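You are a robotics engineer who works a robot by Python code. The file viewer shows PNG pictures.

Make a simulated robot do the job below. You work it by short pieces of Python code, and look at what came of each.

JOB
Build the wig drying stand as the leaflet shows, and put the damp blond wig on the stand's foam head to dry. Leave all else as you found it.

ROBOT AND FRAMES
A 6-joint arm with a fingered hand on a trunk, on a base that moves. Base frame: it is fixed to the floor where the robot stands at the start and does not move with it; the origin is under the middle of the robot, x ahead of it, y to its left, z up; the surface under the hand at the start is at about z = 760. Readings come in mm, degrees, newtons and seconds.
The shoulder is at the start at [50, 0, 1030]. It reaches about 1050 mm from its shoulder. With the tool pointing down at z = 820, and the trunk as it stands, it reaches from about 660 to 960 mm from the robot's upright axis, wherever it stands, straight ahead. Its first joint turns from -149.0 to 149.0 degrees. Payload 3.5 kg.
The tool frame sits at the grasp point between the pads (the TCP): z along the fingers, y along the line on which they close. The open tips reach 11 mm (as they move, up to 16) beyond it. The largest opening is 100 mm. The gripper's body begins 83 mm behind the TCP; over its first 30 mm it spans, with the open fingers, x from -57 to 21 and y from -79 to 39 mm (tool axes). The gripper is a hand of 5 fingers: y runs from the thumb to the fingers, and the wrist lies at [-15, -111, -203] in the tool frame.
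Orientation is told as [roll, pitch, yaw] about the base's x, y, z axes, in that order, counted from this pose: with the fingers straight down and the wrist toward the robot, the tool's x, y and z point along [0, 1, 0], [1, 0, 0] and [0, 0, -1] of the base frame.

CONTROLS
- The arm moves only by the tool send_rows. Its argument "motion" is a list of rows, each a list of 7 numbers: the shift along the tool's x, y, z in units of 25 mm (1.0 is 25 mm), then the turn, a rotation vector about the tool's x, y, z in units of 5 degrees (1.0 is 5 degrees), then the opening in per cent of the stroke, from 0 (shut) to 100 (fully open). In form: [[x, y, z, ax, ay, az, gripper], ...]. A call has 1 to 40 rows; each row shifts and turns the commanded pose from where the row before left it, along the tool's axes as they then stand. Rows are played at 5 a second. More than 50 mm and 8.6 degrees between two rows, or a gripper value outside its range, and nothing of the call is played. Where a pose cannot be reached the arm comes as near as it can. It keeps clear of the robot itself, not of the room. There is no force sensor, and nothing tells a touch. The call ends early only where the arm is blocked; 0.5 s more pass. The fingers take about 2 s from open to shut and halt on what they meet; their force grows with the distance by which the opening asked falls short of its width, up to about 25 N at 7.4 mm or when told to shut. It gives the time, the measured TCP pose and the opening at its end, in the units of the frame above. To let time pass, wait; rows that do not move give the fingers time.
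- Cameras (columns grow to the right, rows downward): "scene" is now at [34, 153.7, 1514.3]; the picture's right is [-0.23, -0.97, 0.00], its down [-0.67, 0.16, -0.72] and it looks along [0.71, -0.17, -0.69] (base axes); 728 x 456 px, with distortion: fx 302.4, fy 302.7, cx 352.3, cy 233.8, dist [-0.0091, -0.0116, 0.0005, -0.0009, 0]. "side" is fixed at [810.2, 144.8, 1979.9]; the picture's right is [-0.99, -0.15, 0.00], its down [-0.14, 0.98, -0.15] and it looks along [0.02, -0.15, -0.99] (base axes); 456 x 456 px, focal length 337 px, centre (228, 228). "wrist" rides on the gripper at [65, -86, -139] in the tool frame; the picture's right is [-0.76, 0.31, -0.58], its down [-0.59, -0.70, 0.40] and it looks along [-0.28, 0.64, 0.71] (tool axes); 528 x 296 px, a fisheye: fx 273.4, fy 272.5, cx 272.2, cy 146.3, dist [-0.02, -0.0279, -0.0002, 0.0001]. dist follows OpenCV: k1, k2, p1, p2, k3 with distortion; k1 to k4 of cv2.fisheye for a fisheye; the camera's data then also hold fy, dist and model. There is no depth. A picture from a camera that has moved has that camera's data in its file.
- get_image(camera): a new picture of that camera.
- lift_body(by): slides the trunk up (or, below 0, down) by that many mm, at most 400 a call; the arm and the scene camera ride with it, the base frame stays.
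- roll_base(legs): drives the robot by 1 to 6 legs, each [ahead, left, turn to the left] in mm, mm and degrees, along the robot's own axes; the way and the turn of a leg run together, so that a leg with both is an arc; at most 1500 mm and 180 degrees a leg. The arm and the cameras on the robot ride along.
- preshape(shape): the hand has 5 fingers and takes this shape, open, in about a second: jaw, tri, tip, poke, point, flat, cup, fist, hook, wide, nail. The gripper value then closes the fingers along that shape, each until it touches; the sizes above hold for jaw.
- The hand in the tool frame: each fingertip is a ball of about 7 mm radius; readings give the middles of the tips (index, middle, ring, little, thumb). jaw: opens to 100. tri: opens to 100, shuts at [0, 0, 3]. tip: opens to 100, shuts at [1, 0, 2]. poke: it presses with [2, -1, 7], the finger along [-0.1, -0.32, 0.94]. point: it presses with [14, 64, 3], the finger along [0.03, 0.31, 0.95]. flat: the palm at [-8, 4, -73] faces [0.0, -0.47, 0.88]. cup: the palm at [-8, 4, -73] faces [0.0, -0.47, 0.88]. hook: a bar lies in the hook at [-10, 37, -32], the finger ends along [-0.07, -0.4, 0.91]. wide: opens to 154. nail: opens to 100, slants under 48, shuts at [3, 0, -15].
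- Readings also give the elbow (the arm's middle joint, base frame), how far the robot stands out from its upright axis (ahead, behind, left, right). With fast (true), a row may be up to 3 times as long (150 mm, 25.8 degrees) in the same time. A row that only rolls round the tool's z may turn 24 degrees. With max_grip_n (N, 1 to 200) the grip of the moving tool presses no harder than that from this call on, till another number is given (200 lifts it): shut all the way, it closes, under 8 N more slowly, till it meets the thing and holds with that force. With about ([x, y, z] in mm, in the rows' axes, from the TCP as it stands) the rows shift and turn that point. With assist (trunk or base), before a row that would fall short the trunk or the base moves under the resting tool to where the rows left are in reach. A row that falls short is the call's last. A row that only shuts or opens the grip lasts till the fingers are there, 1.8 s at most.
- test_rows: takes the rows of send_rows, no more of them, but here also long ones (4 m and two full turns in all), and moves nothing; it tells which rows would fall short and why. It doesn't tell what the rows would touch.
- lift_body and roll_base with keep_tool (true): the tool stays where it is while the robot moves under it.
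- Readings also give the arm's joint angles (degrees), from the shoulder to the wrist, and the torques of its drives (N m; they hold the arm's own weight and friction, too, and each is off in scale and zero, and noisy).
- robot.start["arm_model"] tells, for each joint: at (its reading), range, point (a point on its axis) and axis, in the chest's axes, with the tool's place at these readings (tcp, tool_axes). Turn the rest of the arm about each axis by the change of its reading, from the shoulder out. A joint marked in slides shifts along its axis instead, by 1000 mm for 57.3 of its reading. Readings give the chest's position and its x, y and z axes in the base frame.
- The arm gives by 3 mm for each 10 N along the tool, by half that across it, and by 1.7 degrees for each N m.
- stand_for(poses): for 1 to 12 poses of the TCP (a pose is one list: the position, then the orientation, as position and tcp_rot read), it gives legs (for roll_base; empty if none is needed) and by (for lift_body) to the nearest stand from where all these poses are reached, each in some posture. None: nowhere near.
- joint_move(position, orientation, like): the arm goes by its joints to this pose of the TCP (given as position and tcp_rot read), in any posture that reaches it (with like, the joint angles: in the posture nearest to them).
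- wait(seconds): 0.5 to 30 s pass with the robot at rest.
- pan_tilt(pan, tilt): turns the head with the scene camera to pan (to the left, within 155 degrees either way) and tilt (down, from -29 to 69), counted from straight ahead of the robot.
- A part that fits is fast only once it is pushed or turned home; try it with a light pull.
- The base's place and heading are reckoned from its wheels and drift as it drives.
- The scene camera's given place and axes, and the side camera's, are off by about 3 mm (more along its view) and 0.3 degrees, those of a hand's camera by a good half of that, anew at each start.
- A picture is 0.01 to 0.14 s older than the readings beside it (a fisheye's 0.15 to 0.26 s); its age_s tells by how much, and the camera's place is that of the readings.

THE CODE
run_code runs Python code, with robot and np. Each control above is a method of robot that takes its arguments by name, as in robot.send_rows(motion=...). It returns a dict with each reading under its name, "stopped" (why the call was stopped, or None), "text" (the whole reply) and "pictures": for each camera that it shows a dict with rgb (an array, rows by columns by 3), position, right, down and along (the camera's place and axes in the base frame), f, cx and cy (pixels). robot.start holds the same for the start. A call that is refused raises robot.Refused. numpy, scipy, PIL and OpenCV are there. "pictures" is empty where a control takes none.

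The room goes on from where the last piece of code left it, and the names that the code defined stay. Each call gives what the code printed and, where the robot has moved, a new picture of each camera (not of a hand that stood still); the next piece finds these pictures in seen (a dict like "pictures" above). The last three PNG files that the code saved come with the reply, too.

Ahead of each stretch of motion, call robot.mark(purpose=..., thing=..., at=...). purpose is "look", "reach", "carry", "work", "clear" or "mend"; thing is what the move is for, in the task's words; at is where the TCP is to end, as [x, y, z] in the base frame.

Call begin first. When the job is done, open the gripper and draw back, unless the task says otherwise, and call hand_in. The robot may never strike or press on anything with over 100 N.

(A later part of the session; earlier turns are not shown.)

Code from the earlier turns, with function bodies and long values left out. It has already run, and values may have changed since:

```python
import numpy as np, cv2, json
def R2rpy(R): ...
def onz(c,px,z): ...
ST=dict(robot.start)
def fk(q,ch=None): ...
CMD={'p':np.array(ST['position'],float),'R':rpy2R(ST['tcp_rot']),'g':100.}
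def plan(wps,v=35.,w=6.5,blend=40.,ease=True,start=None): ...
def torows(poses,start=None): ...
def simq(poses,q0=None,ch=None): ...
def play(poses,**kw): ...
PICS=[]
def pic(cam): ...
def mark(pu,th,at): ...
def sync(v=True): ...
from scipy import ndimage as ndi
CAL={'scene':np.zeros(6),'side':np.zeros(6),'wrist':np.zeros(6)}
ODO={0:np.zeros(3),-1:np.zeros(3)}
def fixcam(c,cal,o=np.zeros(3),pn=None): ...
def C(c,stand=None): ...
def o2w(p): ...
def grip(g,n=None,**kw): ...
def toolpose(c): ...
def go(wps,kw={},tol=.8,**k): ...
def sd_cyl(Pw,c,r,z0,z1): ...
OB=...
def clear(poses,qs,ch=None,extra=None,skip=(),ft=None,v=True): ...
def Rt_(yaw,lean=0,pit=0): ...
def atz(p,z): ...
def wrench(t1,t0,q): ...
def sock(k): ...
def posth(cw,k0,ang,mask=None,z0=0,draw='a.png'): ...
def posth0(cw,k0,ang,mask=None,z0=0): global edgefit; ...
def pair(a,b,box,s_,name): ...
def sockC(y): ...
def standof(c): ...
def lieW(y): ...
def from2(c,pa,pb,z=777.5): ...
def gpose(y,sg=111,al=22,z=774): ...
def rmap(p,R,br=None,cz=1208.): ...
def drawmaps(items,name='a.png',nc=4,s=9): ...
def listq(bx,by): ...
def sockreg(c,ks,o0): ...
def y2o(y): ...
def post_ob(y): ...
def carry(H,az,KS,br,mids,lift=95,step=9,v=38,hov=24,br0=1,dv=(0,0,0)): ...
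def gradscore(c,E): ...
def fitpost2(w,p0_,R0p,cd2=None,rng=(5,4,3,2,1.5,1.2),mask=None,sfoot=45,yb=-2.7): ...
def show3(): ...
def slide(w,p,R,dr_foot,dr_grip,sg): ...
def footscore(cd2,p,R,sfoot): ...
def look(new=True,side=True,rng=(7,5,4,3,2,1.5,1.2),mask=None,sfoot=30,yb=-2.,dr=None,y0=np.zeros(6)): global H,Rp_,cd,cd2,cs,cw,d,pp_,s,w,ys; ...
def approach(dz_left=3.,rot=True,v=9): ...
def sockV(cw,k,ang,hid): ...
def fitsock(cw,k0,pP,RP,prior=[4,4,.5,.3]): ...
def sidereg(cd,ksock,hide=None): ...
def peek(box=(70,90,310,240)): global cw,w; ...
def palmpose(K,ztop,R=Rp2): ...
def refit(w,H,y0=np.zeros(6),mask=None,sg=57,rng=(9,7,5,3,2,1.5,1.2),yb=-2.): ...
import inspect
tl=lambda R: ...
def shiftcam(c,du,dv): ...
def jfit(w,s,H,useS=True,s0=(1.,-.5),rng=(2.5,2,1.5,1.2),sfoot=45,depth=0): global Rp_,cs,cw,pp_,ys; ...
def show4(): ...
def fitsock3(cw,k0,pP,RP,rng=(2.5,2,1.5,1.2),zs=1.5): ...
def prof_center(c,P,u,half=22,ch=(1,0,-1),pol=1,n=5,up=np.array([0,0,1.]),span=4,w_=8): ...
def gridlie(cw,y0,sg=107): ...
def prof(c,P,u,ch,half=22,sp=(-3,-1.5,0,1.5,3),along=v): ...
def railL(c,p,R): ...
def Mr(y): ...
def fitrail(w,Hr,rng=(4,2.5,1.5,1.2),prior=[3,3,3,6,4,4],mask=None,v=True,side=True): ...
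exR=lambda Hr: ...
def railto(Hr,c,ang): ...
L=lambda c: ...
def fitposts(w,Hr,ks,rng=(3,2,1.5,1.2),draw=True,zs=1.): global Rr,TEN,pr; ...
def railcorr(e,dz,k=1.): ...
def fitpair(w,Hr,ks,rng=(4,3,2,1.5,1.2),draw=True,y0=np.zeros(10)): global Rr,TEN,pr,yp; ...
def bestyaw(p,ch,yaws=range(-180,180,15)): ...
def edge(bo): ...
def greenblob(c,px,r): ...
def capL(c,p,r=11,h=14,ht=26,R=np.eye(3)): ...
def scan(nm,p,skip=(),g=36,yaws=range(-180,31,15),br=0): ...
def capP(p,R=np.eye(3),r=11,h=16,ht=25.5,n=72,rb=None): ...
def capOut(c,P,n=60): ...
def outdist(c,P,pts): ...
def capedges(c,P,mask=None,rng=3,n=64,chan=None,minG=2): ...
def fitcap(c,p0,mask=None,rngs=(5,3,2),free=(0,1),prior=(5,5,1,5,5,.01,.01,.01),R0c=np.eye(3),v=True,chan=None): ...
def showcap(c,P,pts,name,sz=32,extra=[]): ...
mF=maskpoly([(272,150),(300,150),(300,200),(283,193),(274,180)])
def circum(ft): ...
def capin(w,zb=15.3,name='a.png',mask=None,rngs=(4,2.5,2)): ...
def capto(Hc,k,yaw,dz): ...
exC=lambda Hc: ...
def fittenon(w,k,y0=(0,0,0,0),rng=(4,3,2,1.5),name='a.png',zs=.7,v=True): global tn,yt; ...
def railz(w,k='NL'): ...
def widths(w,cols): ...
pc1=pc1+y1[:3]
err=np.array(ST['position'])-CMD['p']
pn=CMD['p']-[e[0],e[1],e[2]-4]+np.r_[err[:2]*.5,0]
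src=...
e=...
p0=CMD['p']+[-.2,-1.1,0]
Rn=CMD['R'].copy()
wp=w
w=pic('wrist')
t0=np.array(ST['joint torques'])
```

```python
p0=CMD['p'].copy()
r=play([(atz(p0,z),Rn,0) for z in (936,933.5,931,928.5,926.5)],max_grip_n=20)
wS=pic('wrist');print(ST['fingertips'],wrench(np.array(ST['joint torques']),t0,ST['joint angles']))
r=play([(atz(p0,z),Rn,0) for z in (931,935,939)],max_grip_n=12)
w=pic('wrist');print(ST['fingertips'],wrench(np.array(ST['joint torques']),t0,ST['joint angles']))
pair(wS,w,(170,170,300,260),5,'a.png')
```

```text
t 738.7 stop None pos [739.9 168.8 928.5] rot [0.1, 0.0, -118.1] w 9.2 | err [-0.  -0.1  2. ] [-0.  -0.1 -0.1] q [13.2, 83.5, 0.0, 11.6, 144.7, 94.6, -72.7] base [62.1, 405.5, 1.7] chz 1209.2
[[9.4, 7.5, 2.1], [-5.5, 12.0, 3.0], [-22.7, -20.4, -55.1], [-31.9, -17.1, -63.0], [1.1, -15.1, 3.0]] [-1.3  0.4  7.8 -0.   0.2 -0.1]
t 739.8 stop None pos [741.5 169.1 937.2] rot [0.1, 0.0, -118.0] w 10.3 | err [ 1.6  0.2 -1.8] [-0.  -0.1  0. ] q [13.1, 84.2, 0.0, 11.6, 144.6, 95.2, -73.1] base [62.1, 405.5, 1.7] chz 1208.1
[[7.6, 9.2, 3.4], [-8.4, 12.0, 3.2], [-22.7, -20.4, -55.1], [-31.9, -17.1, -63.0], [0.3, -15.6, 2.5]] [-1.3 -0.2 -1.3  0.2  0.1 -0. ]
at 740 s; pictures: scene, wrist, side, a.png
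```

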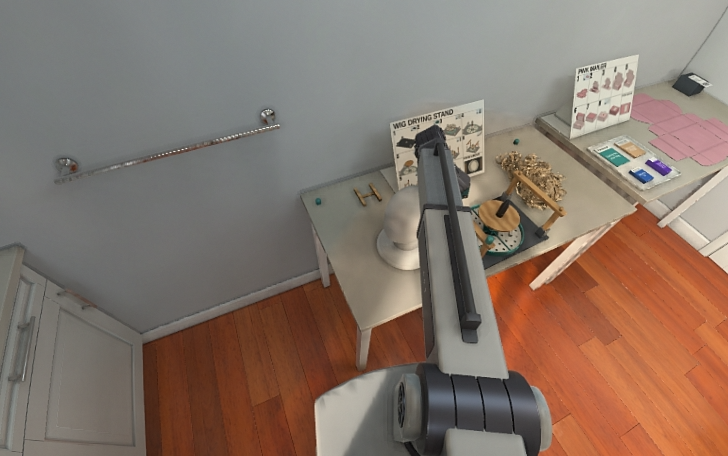

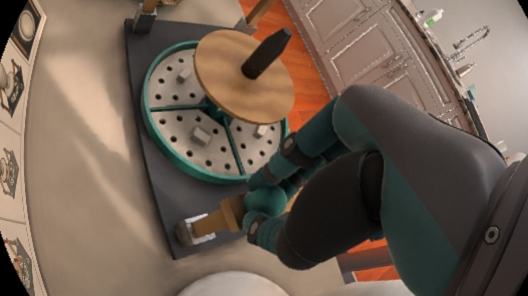

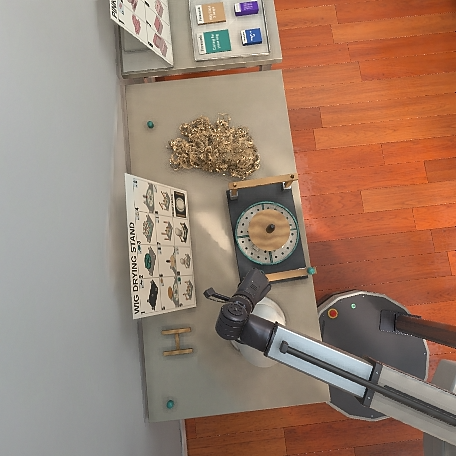

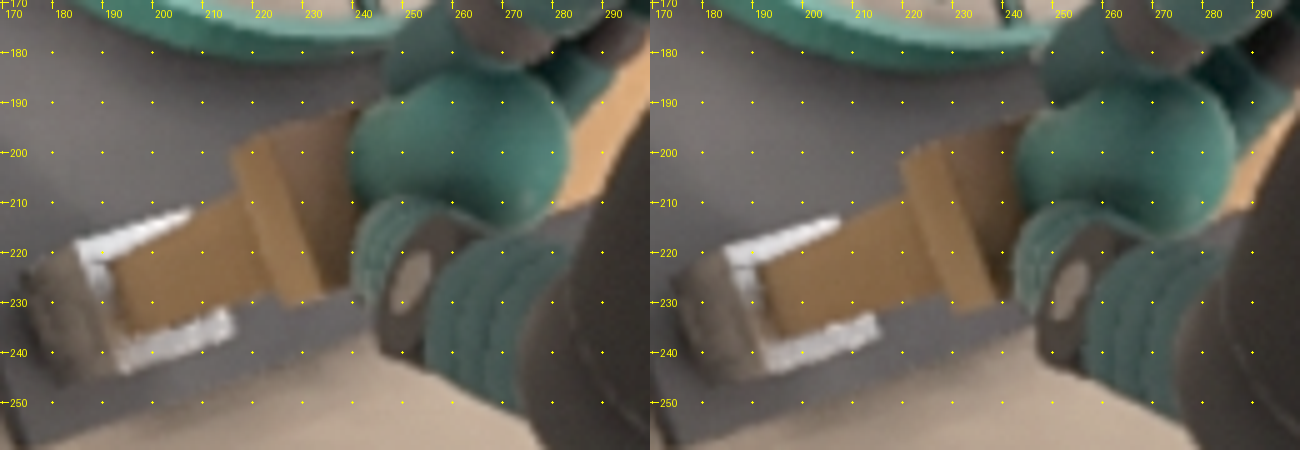

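```python
r=play([(atz(p0,z)+[.6,0,0],Rn,0) for z in (935,931,928,926.5)],max_grip_n=14)
print(wrench(np.array(ST['joint torques']),t0,ST['joint angles']))
mark('clear','cap',CMD['p']+[0,0,60])
r=play([(atz(p0,930)+[.6,0,0],Rn,0)]);r=grip(36)
w=pic('wrist');pair(wS,w,(170,170,300,260),5,'b.png');sync()
kw_=o2w(atz(tn,917)[None])[0];OB['capFL']=(lambda c:(lambda X:sd_cyl(X,c,11,915,943)))(kw_)
Rg=Rt_(-33);pg=atz(pc1,778.5)-Rg[:,1]*.3+[-1.5,0,0]
p0,R0_=CMD['p'].copy(),CMD['R'].copy()
ps=plan([(p0+[0,0,45],R0_,36),([805,290,1030],Rt_(-98),36),([860,480,970],Rt_(-58),36),(atz(pg,865)+[-8,-22,0],Rg,36),(pg+[0,0,26],Rg,36),(pg,Rg,34)],v=44,w=7,blend=55)
qs,e=simq(ps);b=clear(ps,qs);tx=robot.test_rows(motion=torows(ps[:40]))['text'][:60];print(len(ps),tx,np.round(qs).max(0))
if 'every row' in tx and b.get('head',[99])[0]>25:
    mark('reach','cap',pg);r=play(ps)
    w=pic('wrist');cw=C(w);print(ST['fingertips'])
    y_,P,pts=fitcap(cw,pc1,mF,prior=(5,5,.01,.01,.01,.01,.01,.01));showcap(cw,P,pts,'a.png');pcx=pc1+y_[:3];print(Rg.T@(pcx-toolpose(w)[0]))
```

```text
t 741.1 stop None pos [742.  169.1 928.1] rot [0.2, 0.0, -118.0] w 10.3 | err [1.5 0.2 1.6] [-0.1 -0.2 -0. ] q [13.1, 83.5, 0.0, 11.7, 144.6, 94.6, -72.6] base [62.1, 405.5, 1.7] chz 1208.8
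[-1.2 -0.5  8.   0.1  0.2 -0.1]
t 741.8 stop None pos [742.3 167.8 930.7] rot [0.1, 0.0, -118.0] w 10.1 | err [ 1.8 -1.1  0.7] [-0.  -0.1  0. ] q [13.1, 83.6, 0.0, 11.7, 144.6, 94.7, -72.7] base [62.1, 405.5, 1.7] chz 1209.3
t 743.6 stop None pos [742.3 168.2 930.4] rot [0.2, 0.0, -118.1] w 38.1 | err [ 1.8 -0.7  0.4] [-0.1 -0.2 -0.1] q [13.0, 83.6, 0.0, 11.7, 144.6, 94.7, -72.6] base [62.1, 405.5, 1.7] chz 1209.4
tips [[9.7, 25.2, 4.5], [-9.9, 24.3, 2.4], [-24.2, -17.3, -41.1], [-32.8, -16.1, -49.1], [-0.1, -26.9, 2.3]]
cmd [740.9 168.9 929. ] [   0.1    0.  -118. ] shift [ 0.4 -0.  -1. ] meas-cmd [ 1.4 -0.7  1.4] [-0.1 -0.1 -0.1]
clear {'table': (7, 17, 11), 'postFL': (13, 0, 11), 'cap1': (4, 17, 12), 'railL': (21, 0, 11), 'capFL': (6, 0, 11)}
18 every row is in reach
fingertips at the last pose, as now be [ 13.  91.   0.  17. 146.  98. -74.]
t 748.4 stop None pos [914.6 623.6 777.2] rot [-0.1, 0.1, -33.0] w 35.6 | err [-1.3  0.5 -1.3] [-0.   0.1  0. ] q [-18.8, 73.0, 0.0, 17.3, 143.7, 55.1, -109.8] base [62.1, 405.5, 1.7] chz 1208.6
[[9.3, 24.5, 4.3], [-9.5, 23.5, 2.9], [-24.3, -15.8, -40.8], [-32.8, -16.1, -49.1], [0.0, -25.0, 3.2]]
cap [ 0.8  2.2 -0.   0.  -0.  -0.4  0.  -0. ] 64 med px 0.24
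[ 2.1  1.7 16.1]
at 748 s; pictures: scene, wrist, side, b.png, a.png
```

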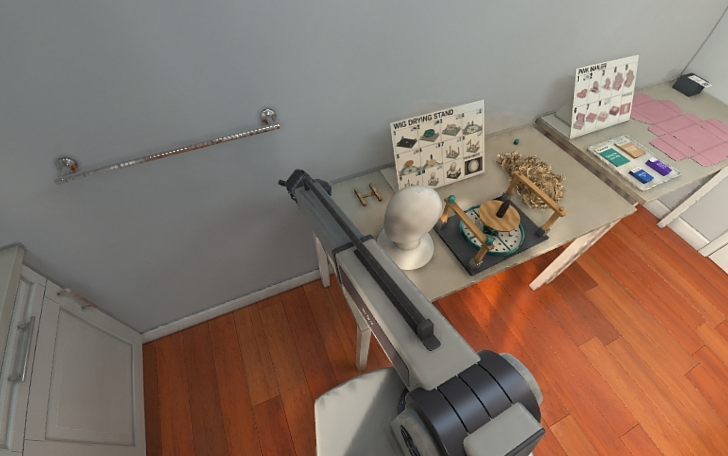

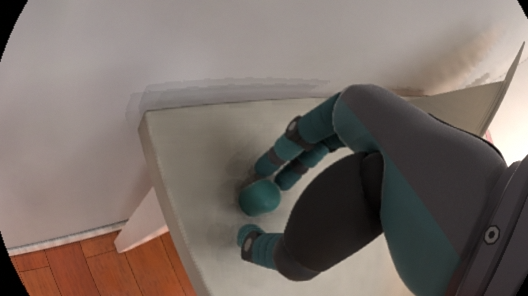

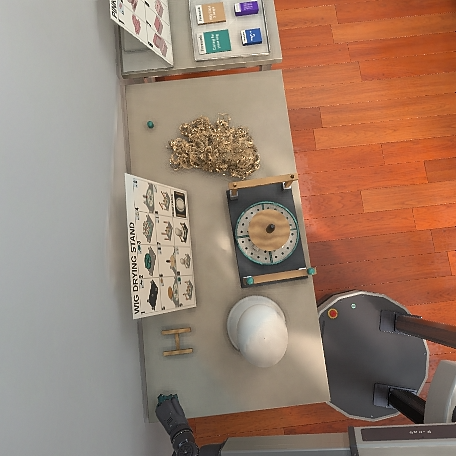

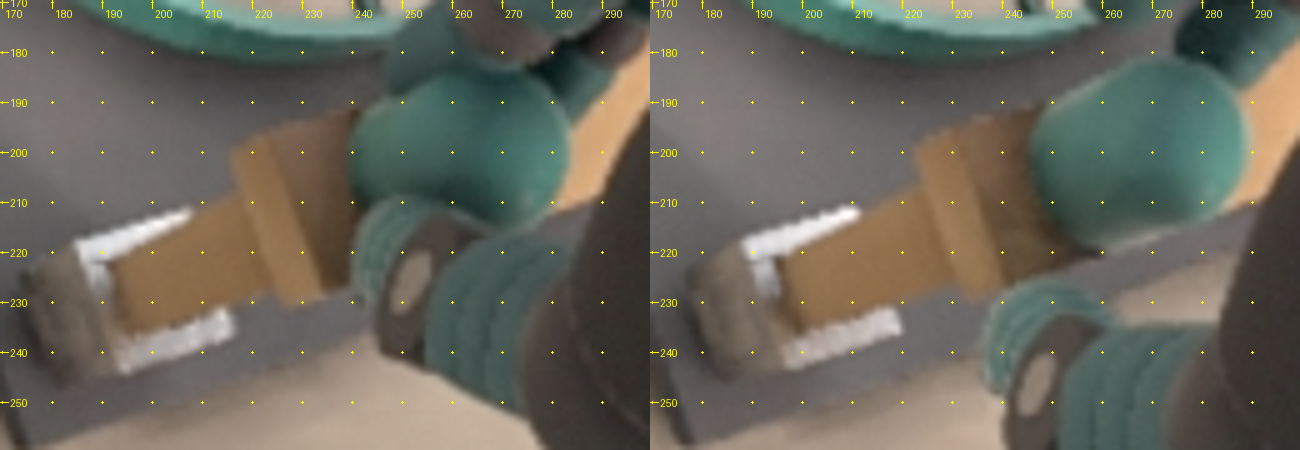

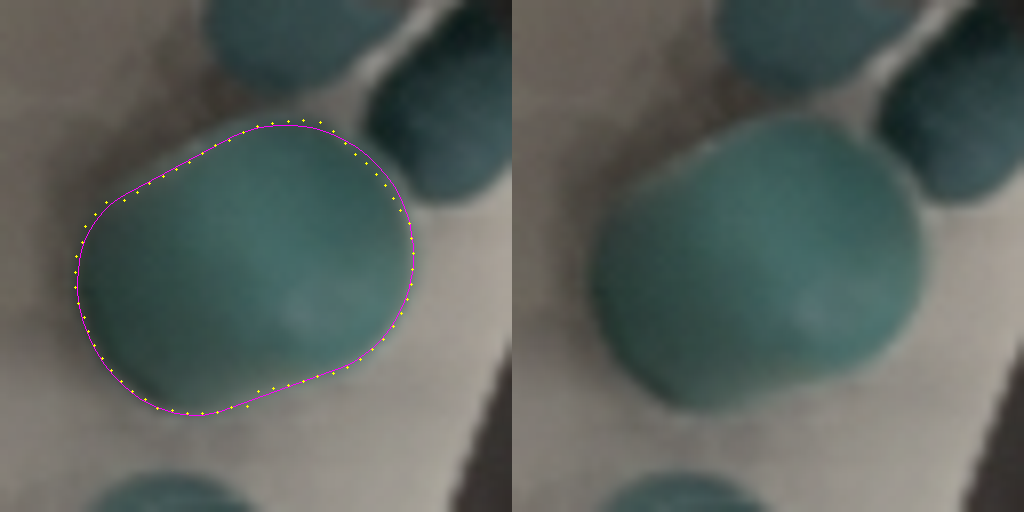

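```python
pg=CMD['p']+Rg@[2.2,1.3,0]
r=play([(pg,Rg,30)],max_grip_n=12)
r=grip(0,12);zb=ST['position'][2]-761.6
mark('carry','cap',atz(sock('NR'),933))
r=play([(pg+[0,0,z]+np.array([-.2,-.25,0])*max(z-14,0),Rg,0) for z in (5,14,30,52)])
w=pic('wrist');print(ST['fingertips'],zb);Hc=capin(w,zb=zb);OB.pop('cap1',None)
```

```text
t 749.1 stop None pos [918.6 624.1 776.8] rot [-0.1, 0.1, -33.0] w 32.2 | err [ 0.4 -0.2 -1.7] [-0.   0.1  0. ] q [-18.8, 73.1, 0.0, 17.5, 143.7, 55.1, -110.0] base [62.1, 405.5, 1.7] chz 1208.6
t 750.2 stop None pos [918.5 624.1 776.9] rot [-0.1, 0.1, -33.0] w 16.5 | err [ 0.3 -0.2 -1.6] [-0.   0.1  0. ] q [-18.8, 73.1, 0.0, 17.5, 143.7, 55.1, -110.0] base [62.1, 405.5, 1.7] chz 1208.6
tips [[9.5, 14.0, 4.2], [-7.4, 14.7, 4.0], [-23.1, -16.7, -41.6], [-33.0, -16.2, -50.5], [1.4, -16.1, 1.9]]
t 751.7 stop None pos [910.  615.9 831.8] rot [-0.2, 0.0, -33.1] w 14.7 | err [-0.6  1.1  1.3] [-0.2  0.1 -0.1] q [-18.4, 76.8, 0.0, 16.0, 145.2, 57.9, -112.8] base [62.1, 405.5, 1.7] chz 1208.6
[[8.1, 12.8, 3.8], [-8.3, 14.2, 4.1], [-22.8, -19.4, -53.6], [-31.7, -17.0, -61.8], [1.0, -15.9, 1.7]] 15.299999999999955
cap [-0.6  1.8 -0.9 -0.9  3.2 -0.   0.  -0. ] 25 med px 0.03
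circ [-1.3 -0.1] 15.9 H [-0.1 -1.6 16.2] axis [0.044, 0.038, -0.998]
at 752 s; pictures: scene, wrist, side, a.png
```

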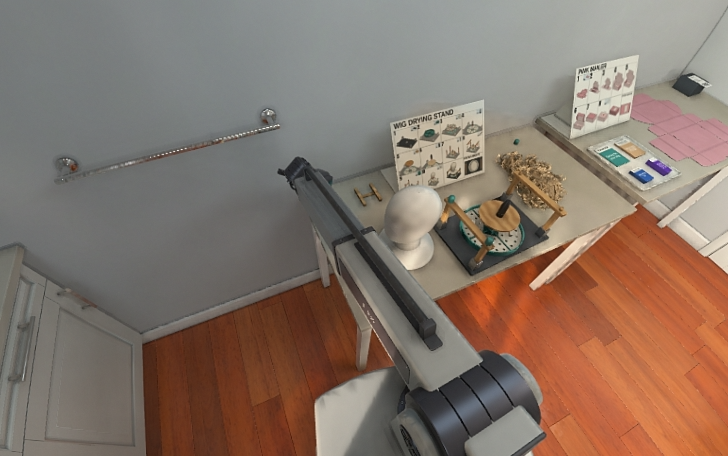

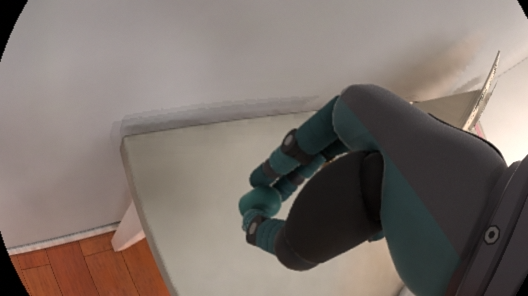

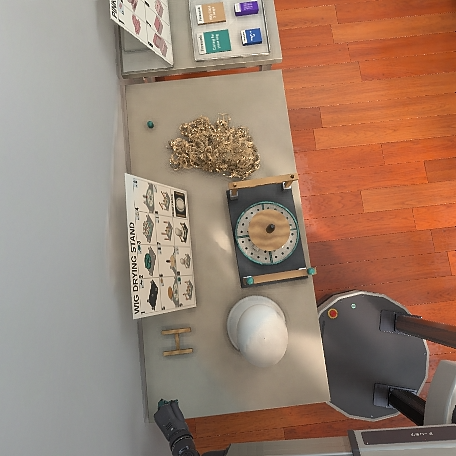

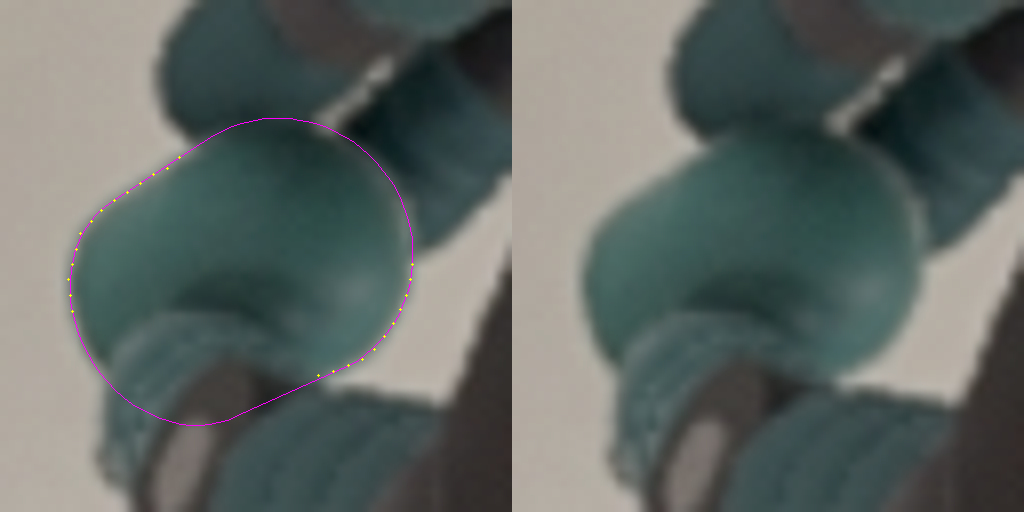

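```python
pb,Rb=capto(Hc,sock('NR')+[2,-.5,0],-112,15);print(pb,R2rpy(Rb))
ps=plan([([860,510,960],Rt_(-55),0),([815,320,1030],Rt_(-82),0),([740,30,1030],Rt_(-102),0),(pb+[12,34,40],Rb,0),(pb,Rb,0)],v=46,w=6,blend=60)
qs,e=simq(ps);b=clear(ps,qs,extra=exC(Hc));tx=robot.test_rows(motion=torows(ps[:40]))['text'][:60];print(len(ps),tx,np.round(qs).min(0),np.round(qs).max(0))
if 'every row' in tx and b.get('head',[99])[0]>25:
    r=play(ps)
    w=pic('wrist');cw=C(w);print(ST['fingertips']);Hc_=capin(w,zb=15.5,name='b.png');e=fitten2(w,'NR',0,y0=(2,-.5,0,.3),rng=(6,4,3,2,1.5))
```

```text
[ 663.9 -186.9  959.7] [   2.5   -2.2 -112. ]
clear {'postNR': (14, 21, 38), 'railR': (23, 21, 38)}
22 every row is in reach
fingertips at the last pose, as now be [ -18.   78.    0.   10.  142.   60. -111.] [ 42.  92.   0.  15. 145.  88. -96.]
t 757.2 stop None pos [ 666.6 -185.5  959.5] rot [2.3, -2.1, -111.9] w 14.1 | err [ 2.7  1.4 -0.2] [0.2 0.1 0.1] q [41.2, 86.1, 0.0, 15.3, 142.1, 74.1, -100.1] base [62.1, 405.5, 1.7] chz 1208.6
[[7.8, 12.6, 3.1], [-8.3, 14.2, 4.1], [-23.5, -19.4, -55.0], [-32.7, -17.0, -62.6], [0.0, -13.9, 3.4]]
cap [ 2.1  2.1 -0.6  1.8  2.7 -0.   0.  -0. ] 24 med px 0.04
circ [-1.5  0.9] 14.9 H [-0.3 -1.8 16.1] axis [0.054, 0.011, -0.998]
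fit [2.1, -0.68, 0.0, 0.22] sd [0.06, 0.05, 0.7, 0.03] n 142 med px 0.21
cap-tenon [ 2.6  0.9 13.6]
at 757 s; pictures: scene, wrist, side, b.png, a.png
```

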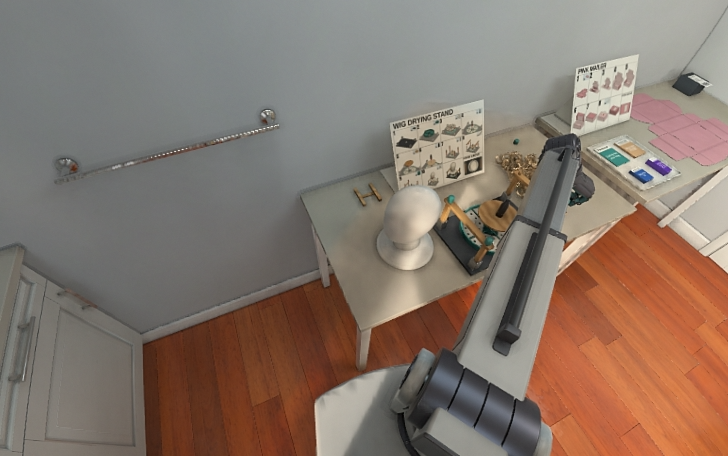

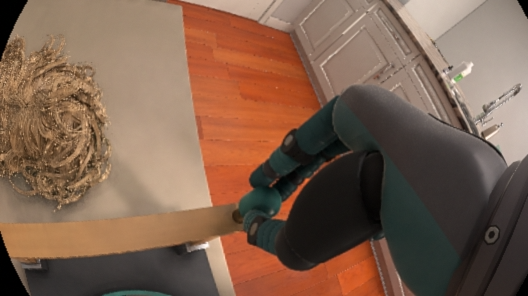

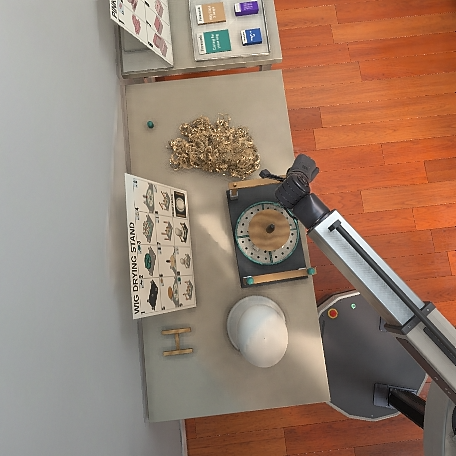

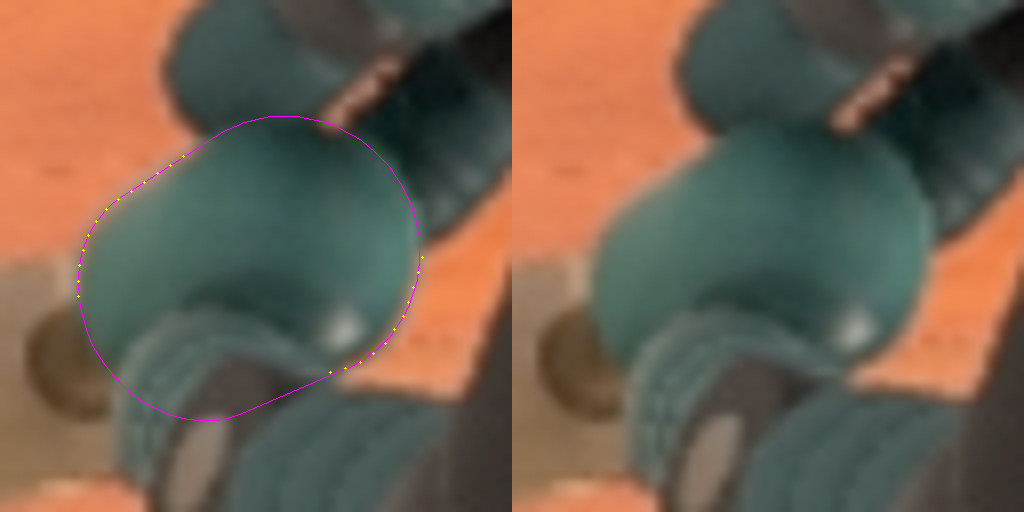

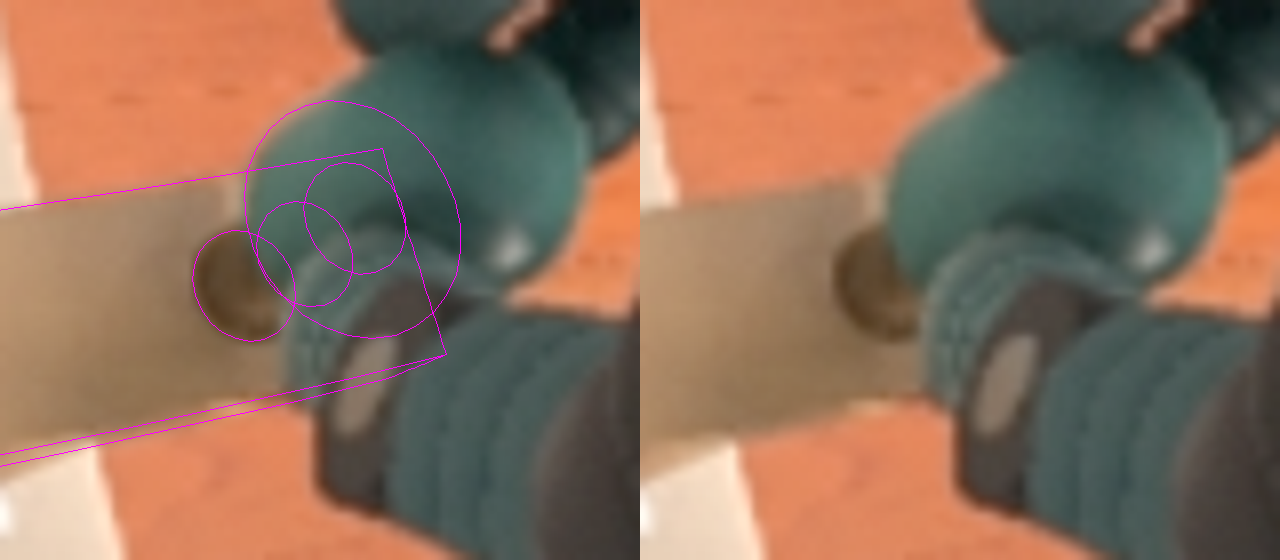

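```python
wWig=w;Hc=Hc_;e=fitten2(w,'NR',0,y0=yt,name=None)
mark('work','cap',atz(tn,931))
err=np.array(ST['position'])-CMD['p'];pn=CMD['p']-[e[0],e[1],e[2]-5]+np.r_[err[:2]*.65,0]
r=go([(pn,CMD['R'],0)],v=5)
w=pic('wrist');print(ST['fingertips']);Hc=capin(w,zb=15.7,name='b.png');e=fitten2(w,'NR',0,y0=yt)
```

```text
fit [2.1, -0.68, 0.0, 0.22] sd [0.06, 0.05, 0.7, 0.03] n 142 med px 0.21
cap-tenon [ 2.5  1.1 13.7]
t 758.3 stop None pos [ 664.5 -185.5  952.1] rot [2.3, -2.0, -111.9] w 14.1 | err [1.3 1.6 1. ] [0.3 0.1 0.1] q [41.4, 85.5, 0.0, 15.3, 142.0, 73.6, -99.8] base [62.1, 405.5, 1.7] chz 1208.6
[[7.8, 12.6, 3.1], [-8.3, 14.2, 4.1], [-23.5, -19.4, -55.0], [-32.7, -17.0, -62.6], [0.0, -13.9, 3.4]]
cap [ 2.2  2.2 -0.5  2.3  2.3  0.   0.   0. ] 24 med px 0.05
circ [-1.5  0.9] 14.9 H [-0.3 -1.9 16.1] axis [0.052, 0.023, -0.998]
fit [2.33, -0.5, 0.0, 0.27] sd [0.06, 0.06, 0.7, 0.03] n 131 med px 0.21
cap-tenon [1.2 0.7 6.4]
at 758 s; pictures: scene, wrist, side, b.png, a.png
```

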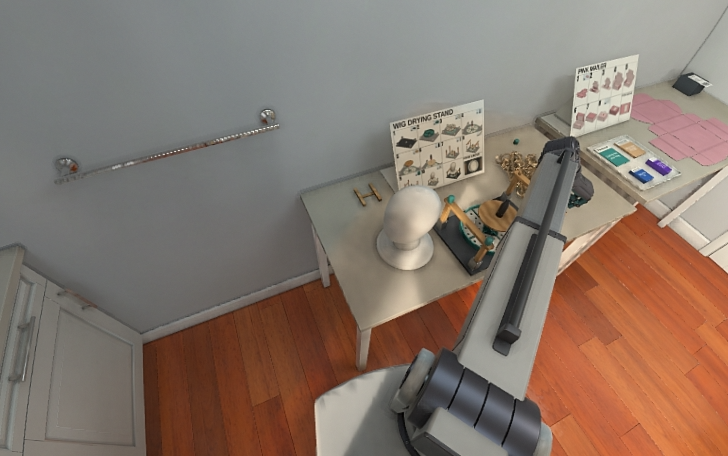

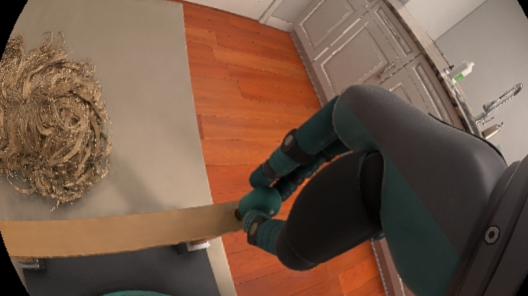

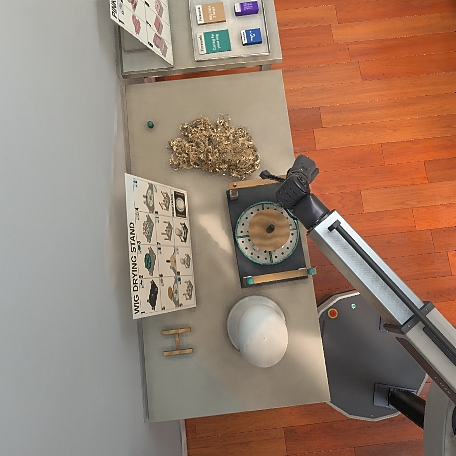

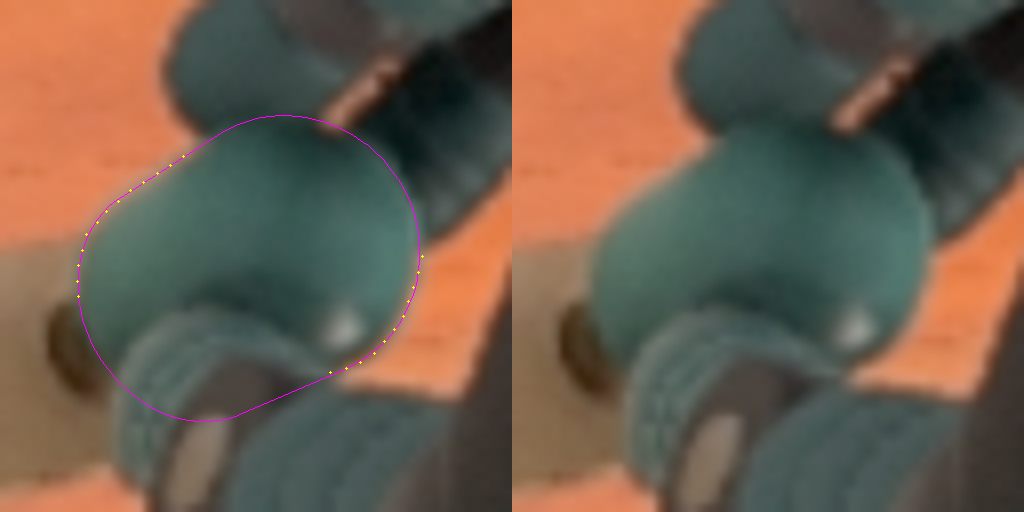

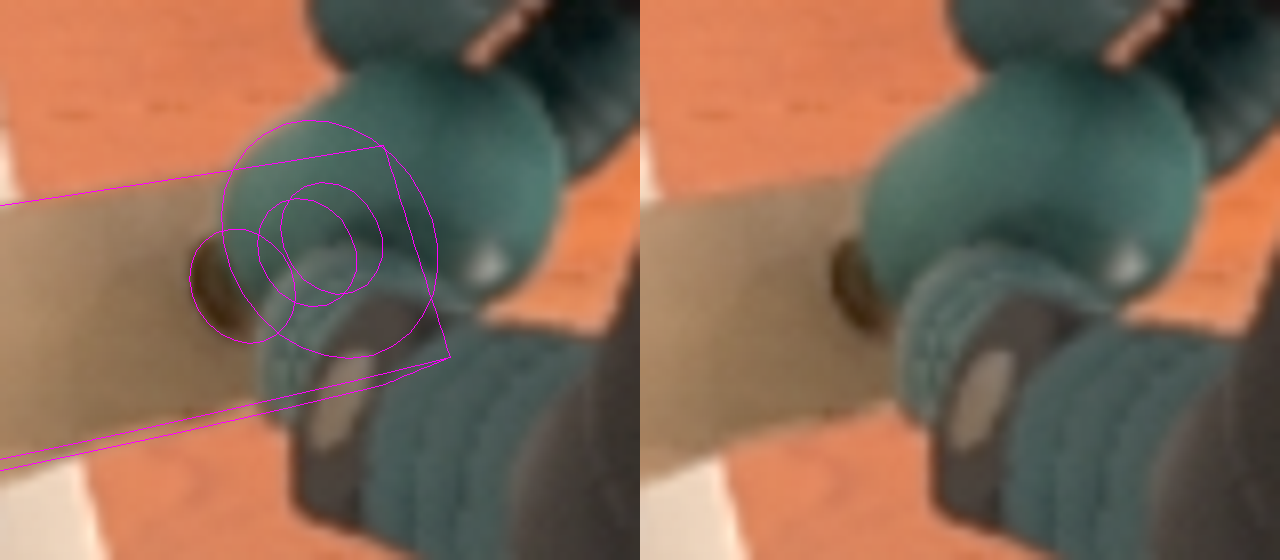

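```python
p0=CMD['p']+[-.4,-.6,0];Rn=CMD['R'].copy()
r=play([(p0+[0,0,z],Rn,0) for z in (-1.5,-4,-6.5,-9,-12.5)])
wp=w;w=pic('wrist');print(ST['fingertips']);pair(wp,w,(200,170,300,250),6.5,'a.png');t0=np.array(ST['joint torques'])
```

```text
t 759.6 stop None pos [ 662.9 -186.7  939.1] rot [2.3, -2.0, -111.9] w 12.6 | err [0.1 1.  0.5] [0.3 0.1 0.1] q [41.6, 84.5, 0.0, 15.3, 141.8, 72.7, -99.3] base [62.1, 405.5, 1.7] chz 1208.6
[[9.4, 12.8, 3.5], [-8.3, 14.2, 4.1], [-23.5, -19.4, -55.0], [-32.7, -17.0, -62.6], [2.1, -14.6, 3.1]]
at 760 s; pictures: scene, wrist, side, a.png
```

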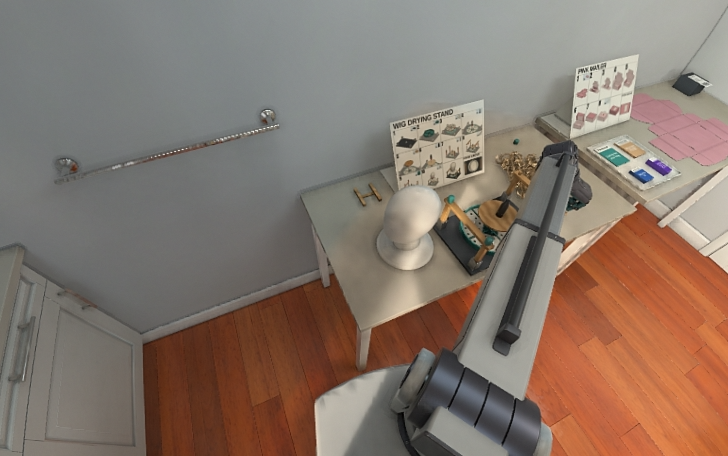

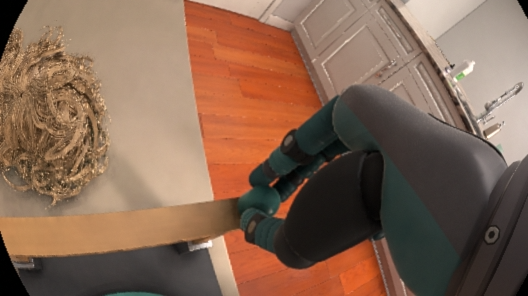

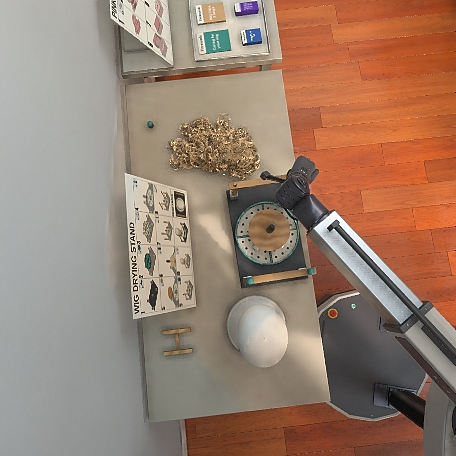

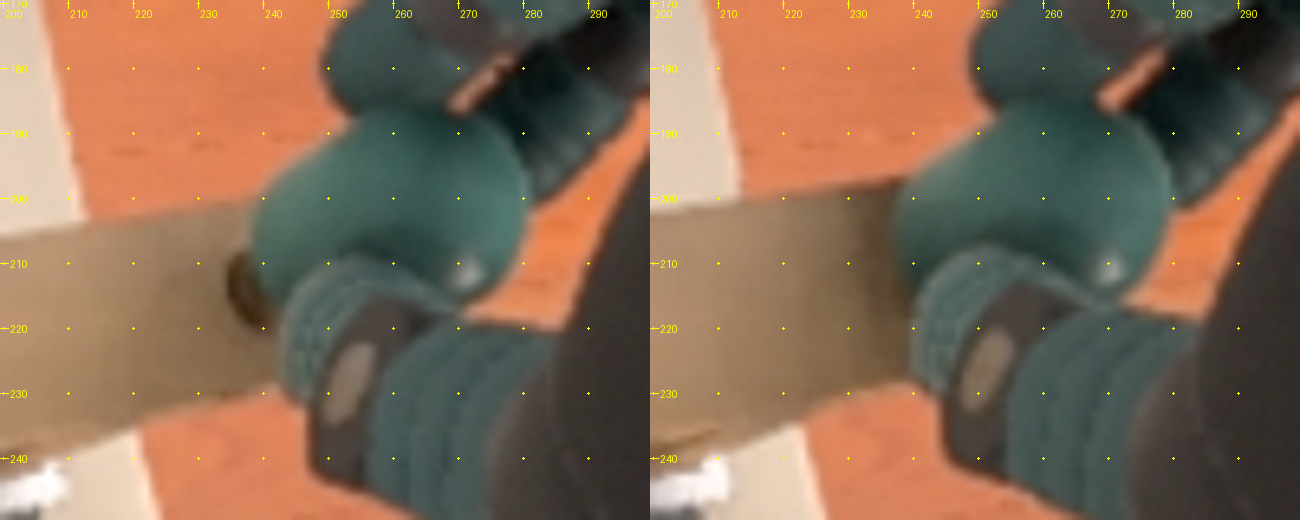

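```python
p0=CMD['p']+[.6,0,0]
r=play([(atz(p0,z),Rn,0) for z in (937,934.5,932,929.5,927)],max_grip_n=20)
wS=pic('wrist');print(ST['fingertips'],wrench(np.array(ST['joint torques']),t0,ST['joint angles']))
r=play([(atz(p0,z),Rn,0) for z in (932,936,940)],max_grip_n=12)
w=pic('wrist');print(ST['fingertips'],wrench(np.array(ST['joint torques']),t0,ST['joint angles']))
pair(wS,w,(170,170,300,260),5,'a.png');railz(wp);railz(wS);railz(w)
```

```text
t 760.9 stop None pos [ 663.1 -185.9  933.9] rot [2.5, -2.3, -111.9] w 12.7 | err [-0.3  1.8  6.9] [-0.1  0.   0.1] q [41.5, 84.0, 0.0, 15.4, 141.6, 72.2, -98.8] base [62.1, 405.5, 1.7] chz 1209.0
[[8.1, 13.5, 3.6], [-9.5, 13.2, 4.1], [-23.5, -19.4, -55.0], [-32.7, -17.0, -62.6], [0.7, -14.3, 3.9]] [-0.4 -0.6 13.9  0.  -0.1  0.1]
t 762.0 stop None pos [ 661.8 -187.2  939.1] rot [2.3, -2.0, -112.0] w 10.1 | err [-1.6  0.5 -0.9] [0.3 0.1 0. ] q [41.6, 84.6, 0.0, 15.3, 141.9, 72.8, -99.4] base [62.1, 405.5, 1.7] chz 1209.0
[[9.6, 11.3, 3.4], [-9.5, 13.2, 4.1], [-23.5, -19.4, -55.0], [-32.7, -17.0, -62.6], [0.5, -16.2, 3.1]] [ 0.5  0.4 -3.  -0.  -0.1  0. ]
fit [0.96, 4.54, -0.18, -2.63] sd [0.2, 1.01, 0.1, 0.92] n 104 med px 0.23
fit [2.63, 8.12, -0.8, -4.63] sd [0.23, 1.0, 0.11, 0.88] n 83 med px 0.19
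fit [2.11, 11.78, -0.65, -0.94] sd [0.21, 0.98, 0.1, 0.82] n 91 med px 0.25
at 762 s; pictures: scene, wrist, side, a.png
```

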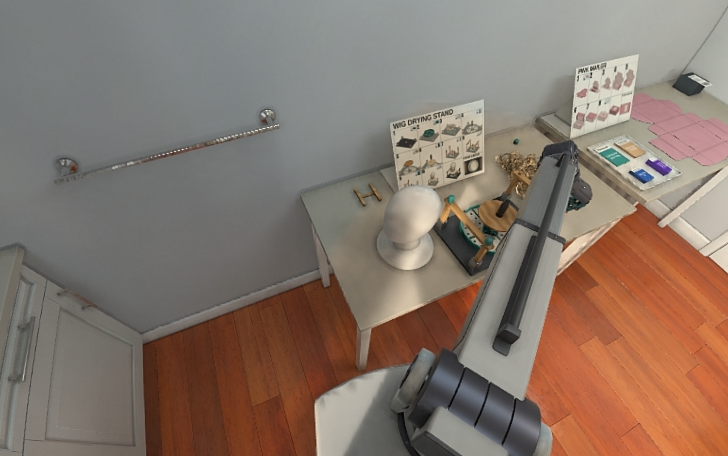

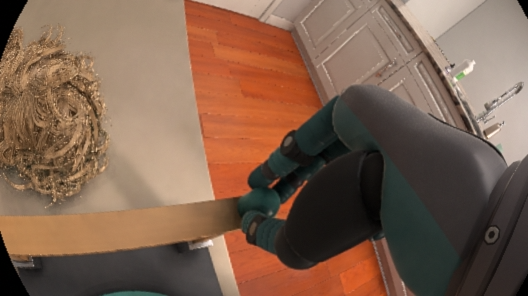

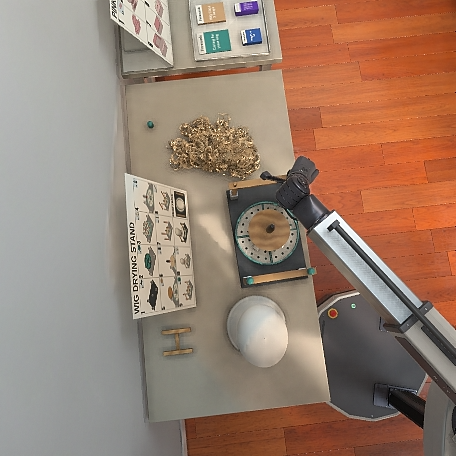

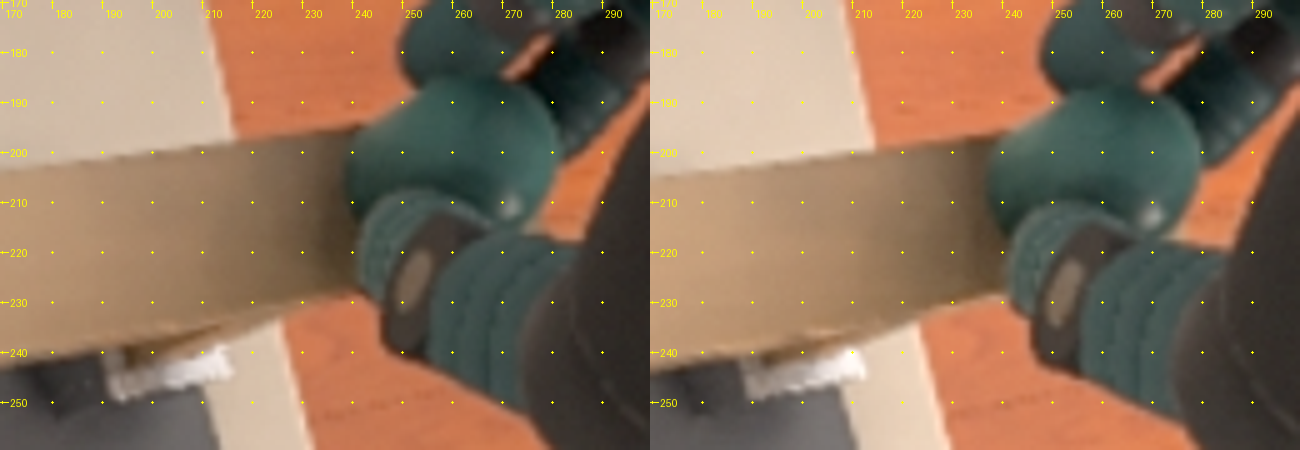

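```python
pair(wp,w,(170,170,300,260),5,'a.png')
def edgey(w,x,y0,hw=5):
    im=ndi.gaussian_filter(w['rgb'].astype(float),(.6,1.5,0));ys_=np.arange(y0-hw,y0+hw,.1);v_=np.stack([ndi.map_coordinates(im[...,k],[ys_,np.full_like(ys_,x)],order=3) for k in range(3)],1)
    g=np.linalg.norm(np.gradient(v_,axis=0),axis=1)**2;g=np.clip(g-.4*g.max(),0,None);return (g*ys_).sum()/g.sum()
for a in (wp,wS,w):
    print([round(edgey(a,x,y0),1) for x,y0 in ((30,216),(100,212),(180,204),(228,197),(234,196),(30,256),(100,252),(230,230),(235,229))])
    g=a['rgb'].astype(float).mean(2);print([round(g[208:216,x].mean()/g[214:224,188:196].mean(),2) for x in (205,215,225,230,233,235)])
```

```text
[np.float64(220.5), np.float64(216.4), np.float64(208.3), np.float64(201.4), np.float64(200.4), np.float64(256.0), np.float64(253.4), np.float64(231.7), np.float64(231.4)]
[np.float64(0.97), np.float64(0.87), np.float64(0.69), np.float64(0.64), np.float64(0.61), np.float64(0.32)]
[np.float64(213.8), np.float64(209.7), np.float64(202.3), np.float64(196.3), np.float64(195.3), np.float64(253.5), np.float64(252.1), np.float64(229.5), np.float64(229.1)]
[np.float64(0.88), np.float64(0.76), np.float64(0.61), np.float64(0.49), np.float64(0.41), np.float64(0.33)]
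[np.float64(215.6), np.float64(211.4), np.float64(203.6), np.float64(197.6), np.float64(196.6), np.float64(254.5), np.float64(252.0), np.float64(230.4), np.float64(229.1)]
[np.float64(0.89), np.float64(0.77), np.float64(0.61), np.float64(0.49), np.float64(0.41), np.float64(0.34)]
at 762 s; pictures: a.png
```

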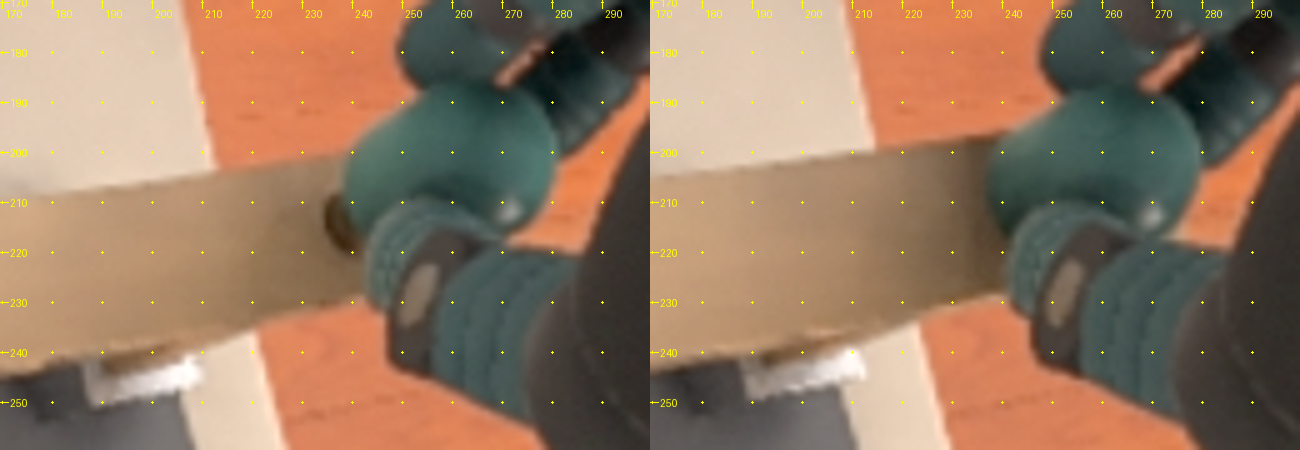

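```python
wq=[p_ for p_ in PICS if p_.get('cam')=='wrist'][-3]
for a in (wq,wS,w):
    print(round(a['st']['position'][2],1),[float(round(edgey(a,x,y0),1)) for x,y0 in ((30,216),(100,212),(180,204),(228,197),(234,196),(30,256),(100,252),(230,230),(235,229))])
    g=a['rgb'].astype(float).mean(2);print([float(round(g[208:216,x].mean()/g[214:224,188:196].mean(),2)) for x in (205,215,225,230,233,235)])
pair(wq,w,(170,170,300,260),5,'a.png')
```

```text
939.1 [216.8, 212.5, 204.6, 197.9, 197.3, 254.7, 252.7, 230.2, 229.1]
[0.89, 0.8, 0.61, 0.49, 0.38, 0.34]
933.9 [213.8, 209.7, 202.3, 196.3, 195.3, 253.5, 252.1, 229.5, 229.1]
[0.88, 0.76, 0.61, 0.49, 0.41, 0.33]
939.1 [215.6, 211.4, 203.6, 197.6, 196.6, 254.5, 252.0, 230.4, 229.1]
[0.89, 0.77, 0.61, 0.49, 0.41, 0.34]
at 762 s; pictures: a.png
```

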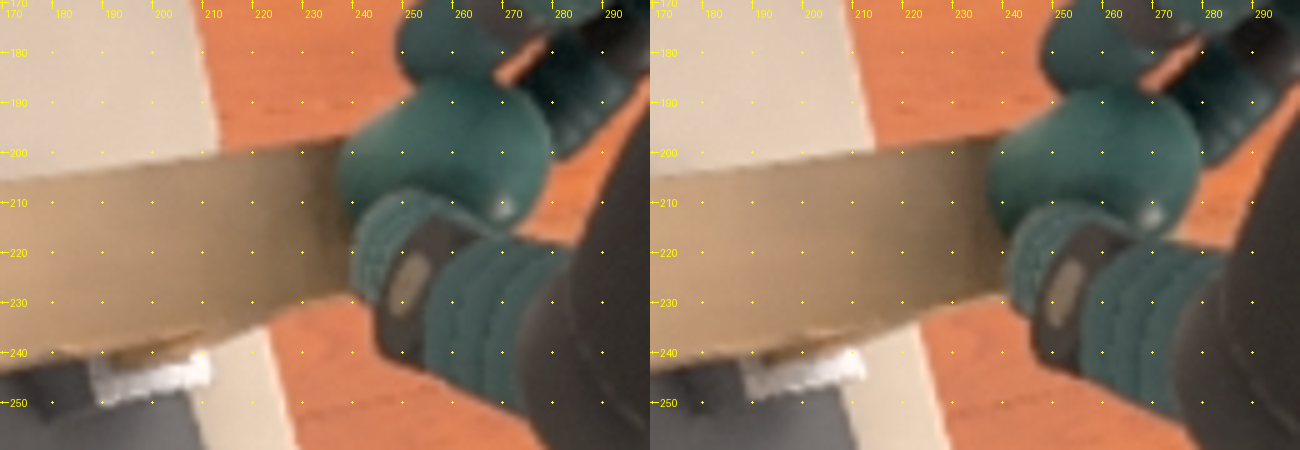

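```python
r=play([(atz(p0,z),Rn,0) for z in (936,932,929,928)],max_grip_n=14)
print(wrench(np.array(ST['joint torques']),t0,ST['joint angles']))
mark('clear','cap',CMD['p']+[0,0,60])
r=play([(atz(p0,933),Rn,0)]);r=grip(36)
w=pic('wrist');pair(wS,w,(170,170,300,260),5,'b.png');sync()
kw_=o2w(atz(tn,917)[None])[0];OB['capNR']=(lambda c:(lambda X:sd_cyl(X,c,11,915,943)))(kw_)
s=pic('scene');d=pic('side');cd=C(d);print(o2w(onz(cd,greenblob(cd,(150.5,124.5),6),775)[None]))
c=fixcam(PICS[244],CAL['wrist'],ODO[5]);y4,P,pts=fitcap(c,np.array([1188,-388,761.4]),None,rngs=(8,5,3,2),prior=(5,5,.01,.01,.01,.01,.01,.01));showcap(c,P,pts,'a.png',sz=20);print(y4[:2]+[1188,-388])
```

```text
t 763.1 stop None pos [ 663.  -186.1  933.1] rot [2.6, -2.3, -111.9] w 10.8 | err [-0.4  1.6  5.1] [-0.1 -0.1  0.2] q [41.5, 84.0, 0.0, 15.3, 141.5, 72.2, -98.6] base [62.1, 405.5, 1.7] chz 1208.8
[-0.1 -1.3 12.3  0.1 -0.   0. ]
t 763.8 stop None pos [ 663.5 -185.8  935.6] rot [2.6, -2.2, -111.9] w 10.8 | err [0.1 1.9 2.6] [-0.  -0.1  0.2] q [41.5, 84.1, 0.0, 15.3, 141.6, 72.3, -98.8] base [62.1, 405.5, 1.7] chz 1208.5
t 765.7 stop None pos [ 663.4 -186.9  933.6] rot [2.5, -2.1, -111.9] w 37.0 | err [0.  0.8 0.6] [ 0.1 -0.   0.1] q [41.5, 84.0, 0.0, 15.3, 141.7, 72.3, -98.8] base [62.1, 405.5, 1.7] chz 1208.6
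tips [[8.6, 25.2, 4.5], [-9.0, 25.5, 4.2], [-24.5, -16.0, -40.7], [-32.8, -17.2, -49.1], [0.0, -26.3, 2.5]]
cmd [ 663.  -187.4  933.2] [   2.5   -2.2 -112. ] shift [-0.3  0.4  0.2] meas-cmd [0.4 0.5 0.4] [ 0.1 -0.1  0.2]
[[1182.8 -388.3  775. ]]
cap [-7.4 -2.  -0.  -0.  -0.  -0.   0.  -0. ] 61 med px 0.43
[1180.6 -390. ]
at 766 s; pictures: scene, wrist, side, b.png, a.png
```

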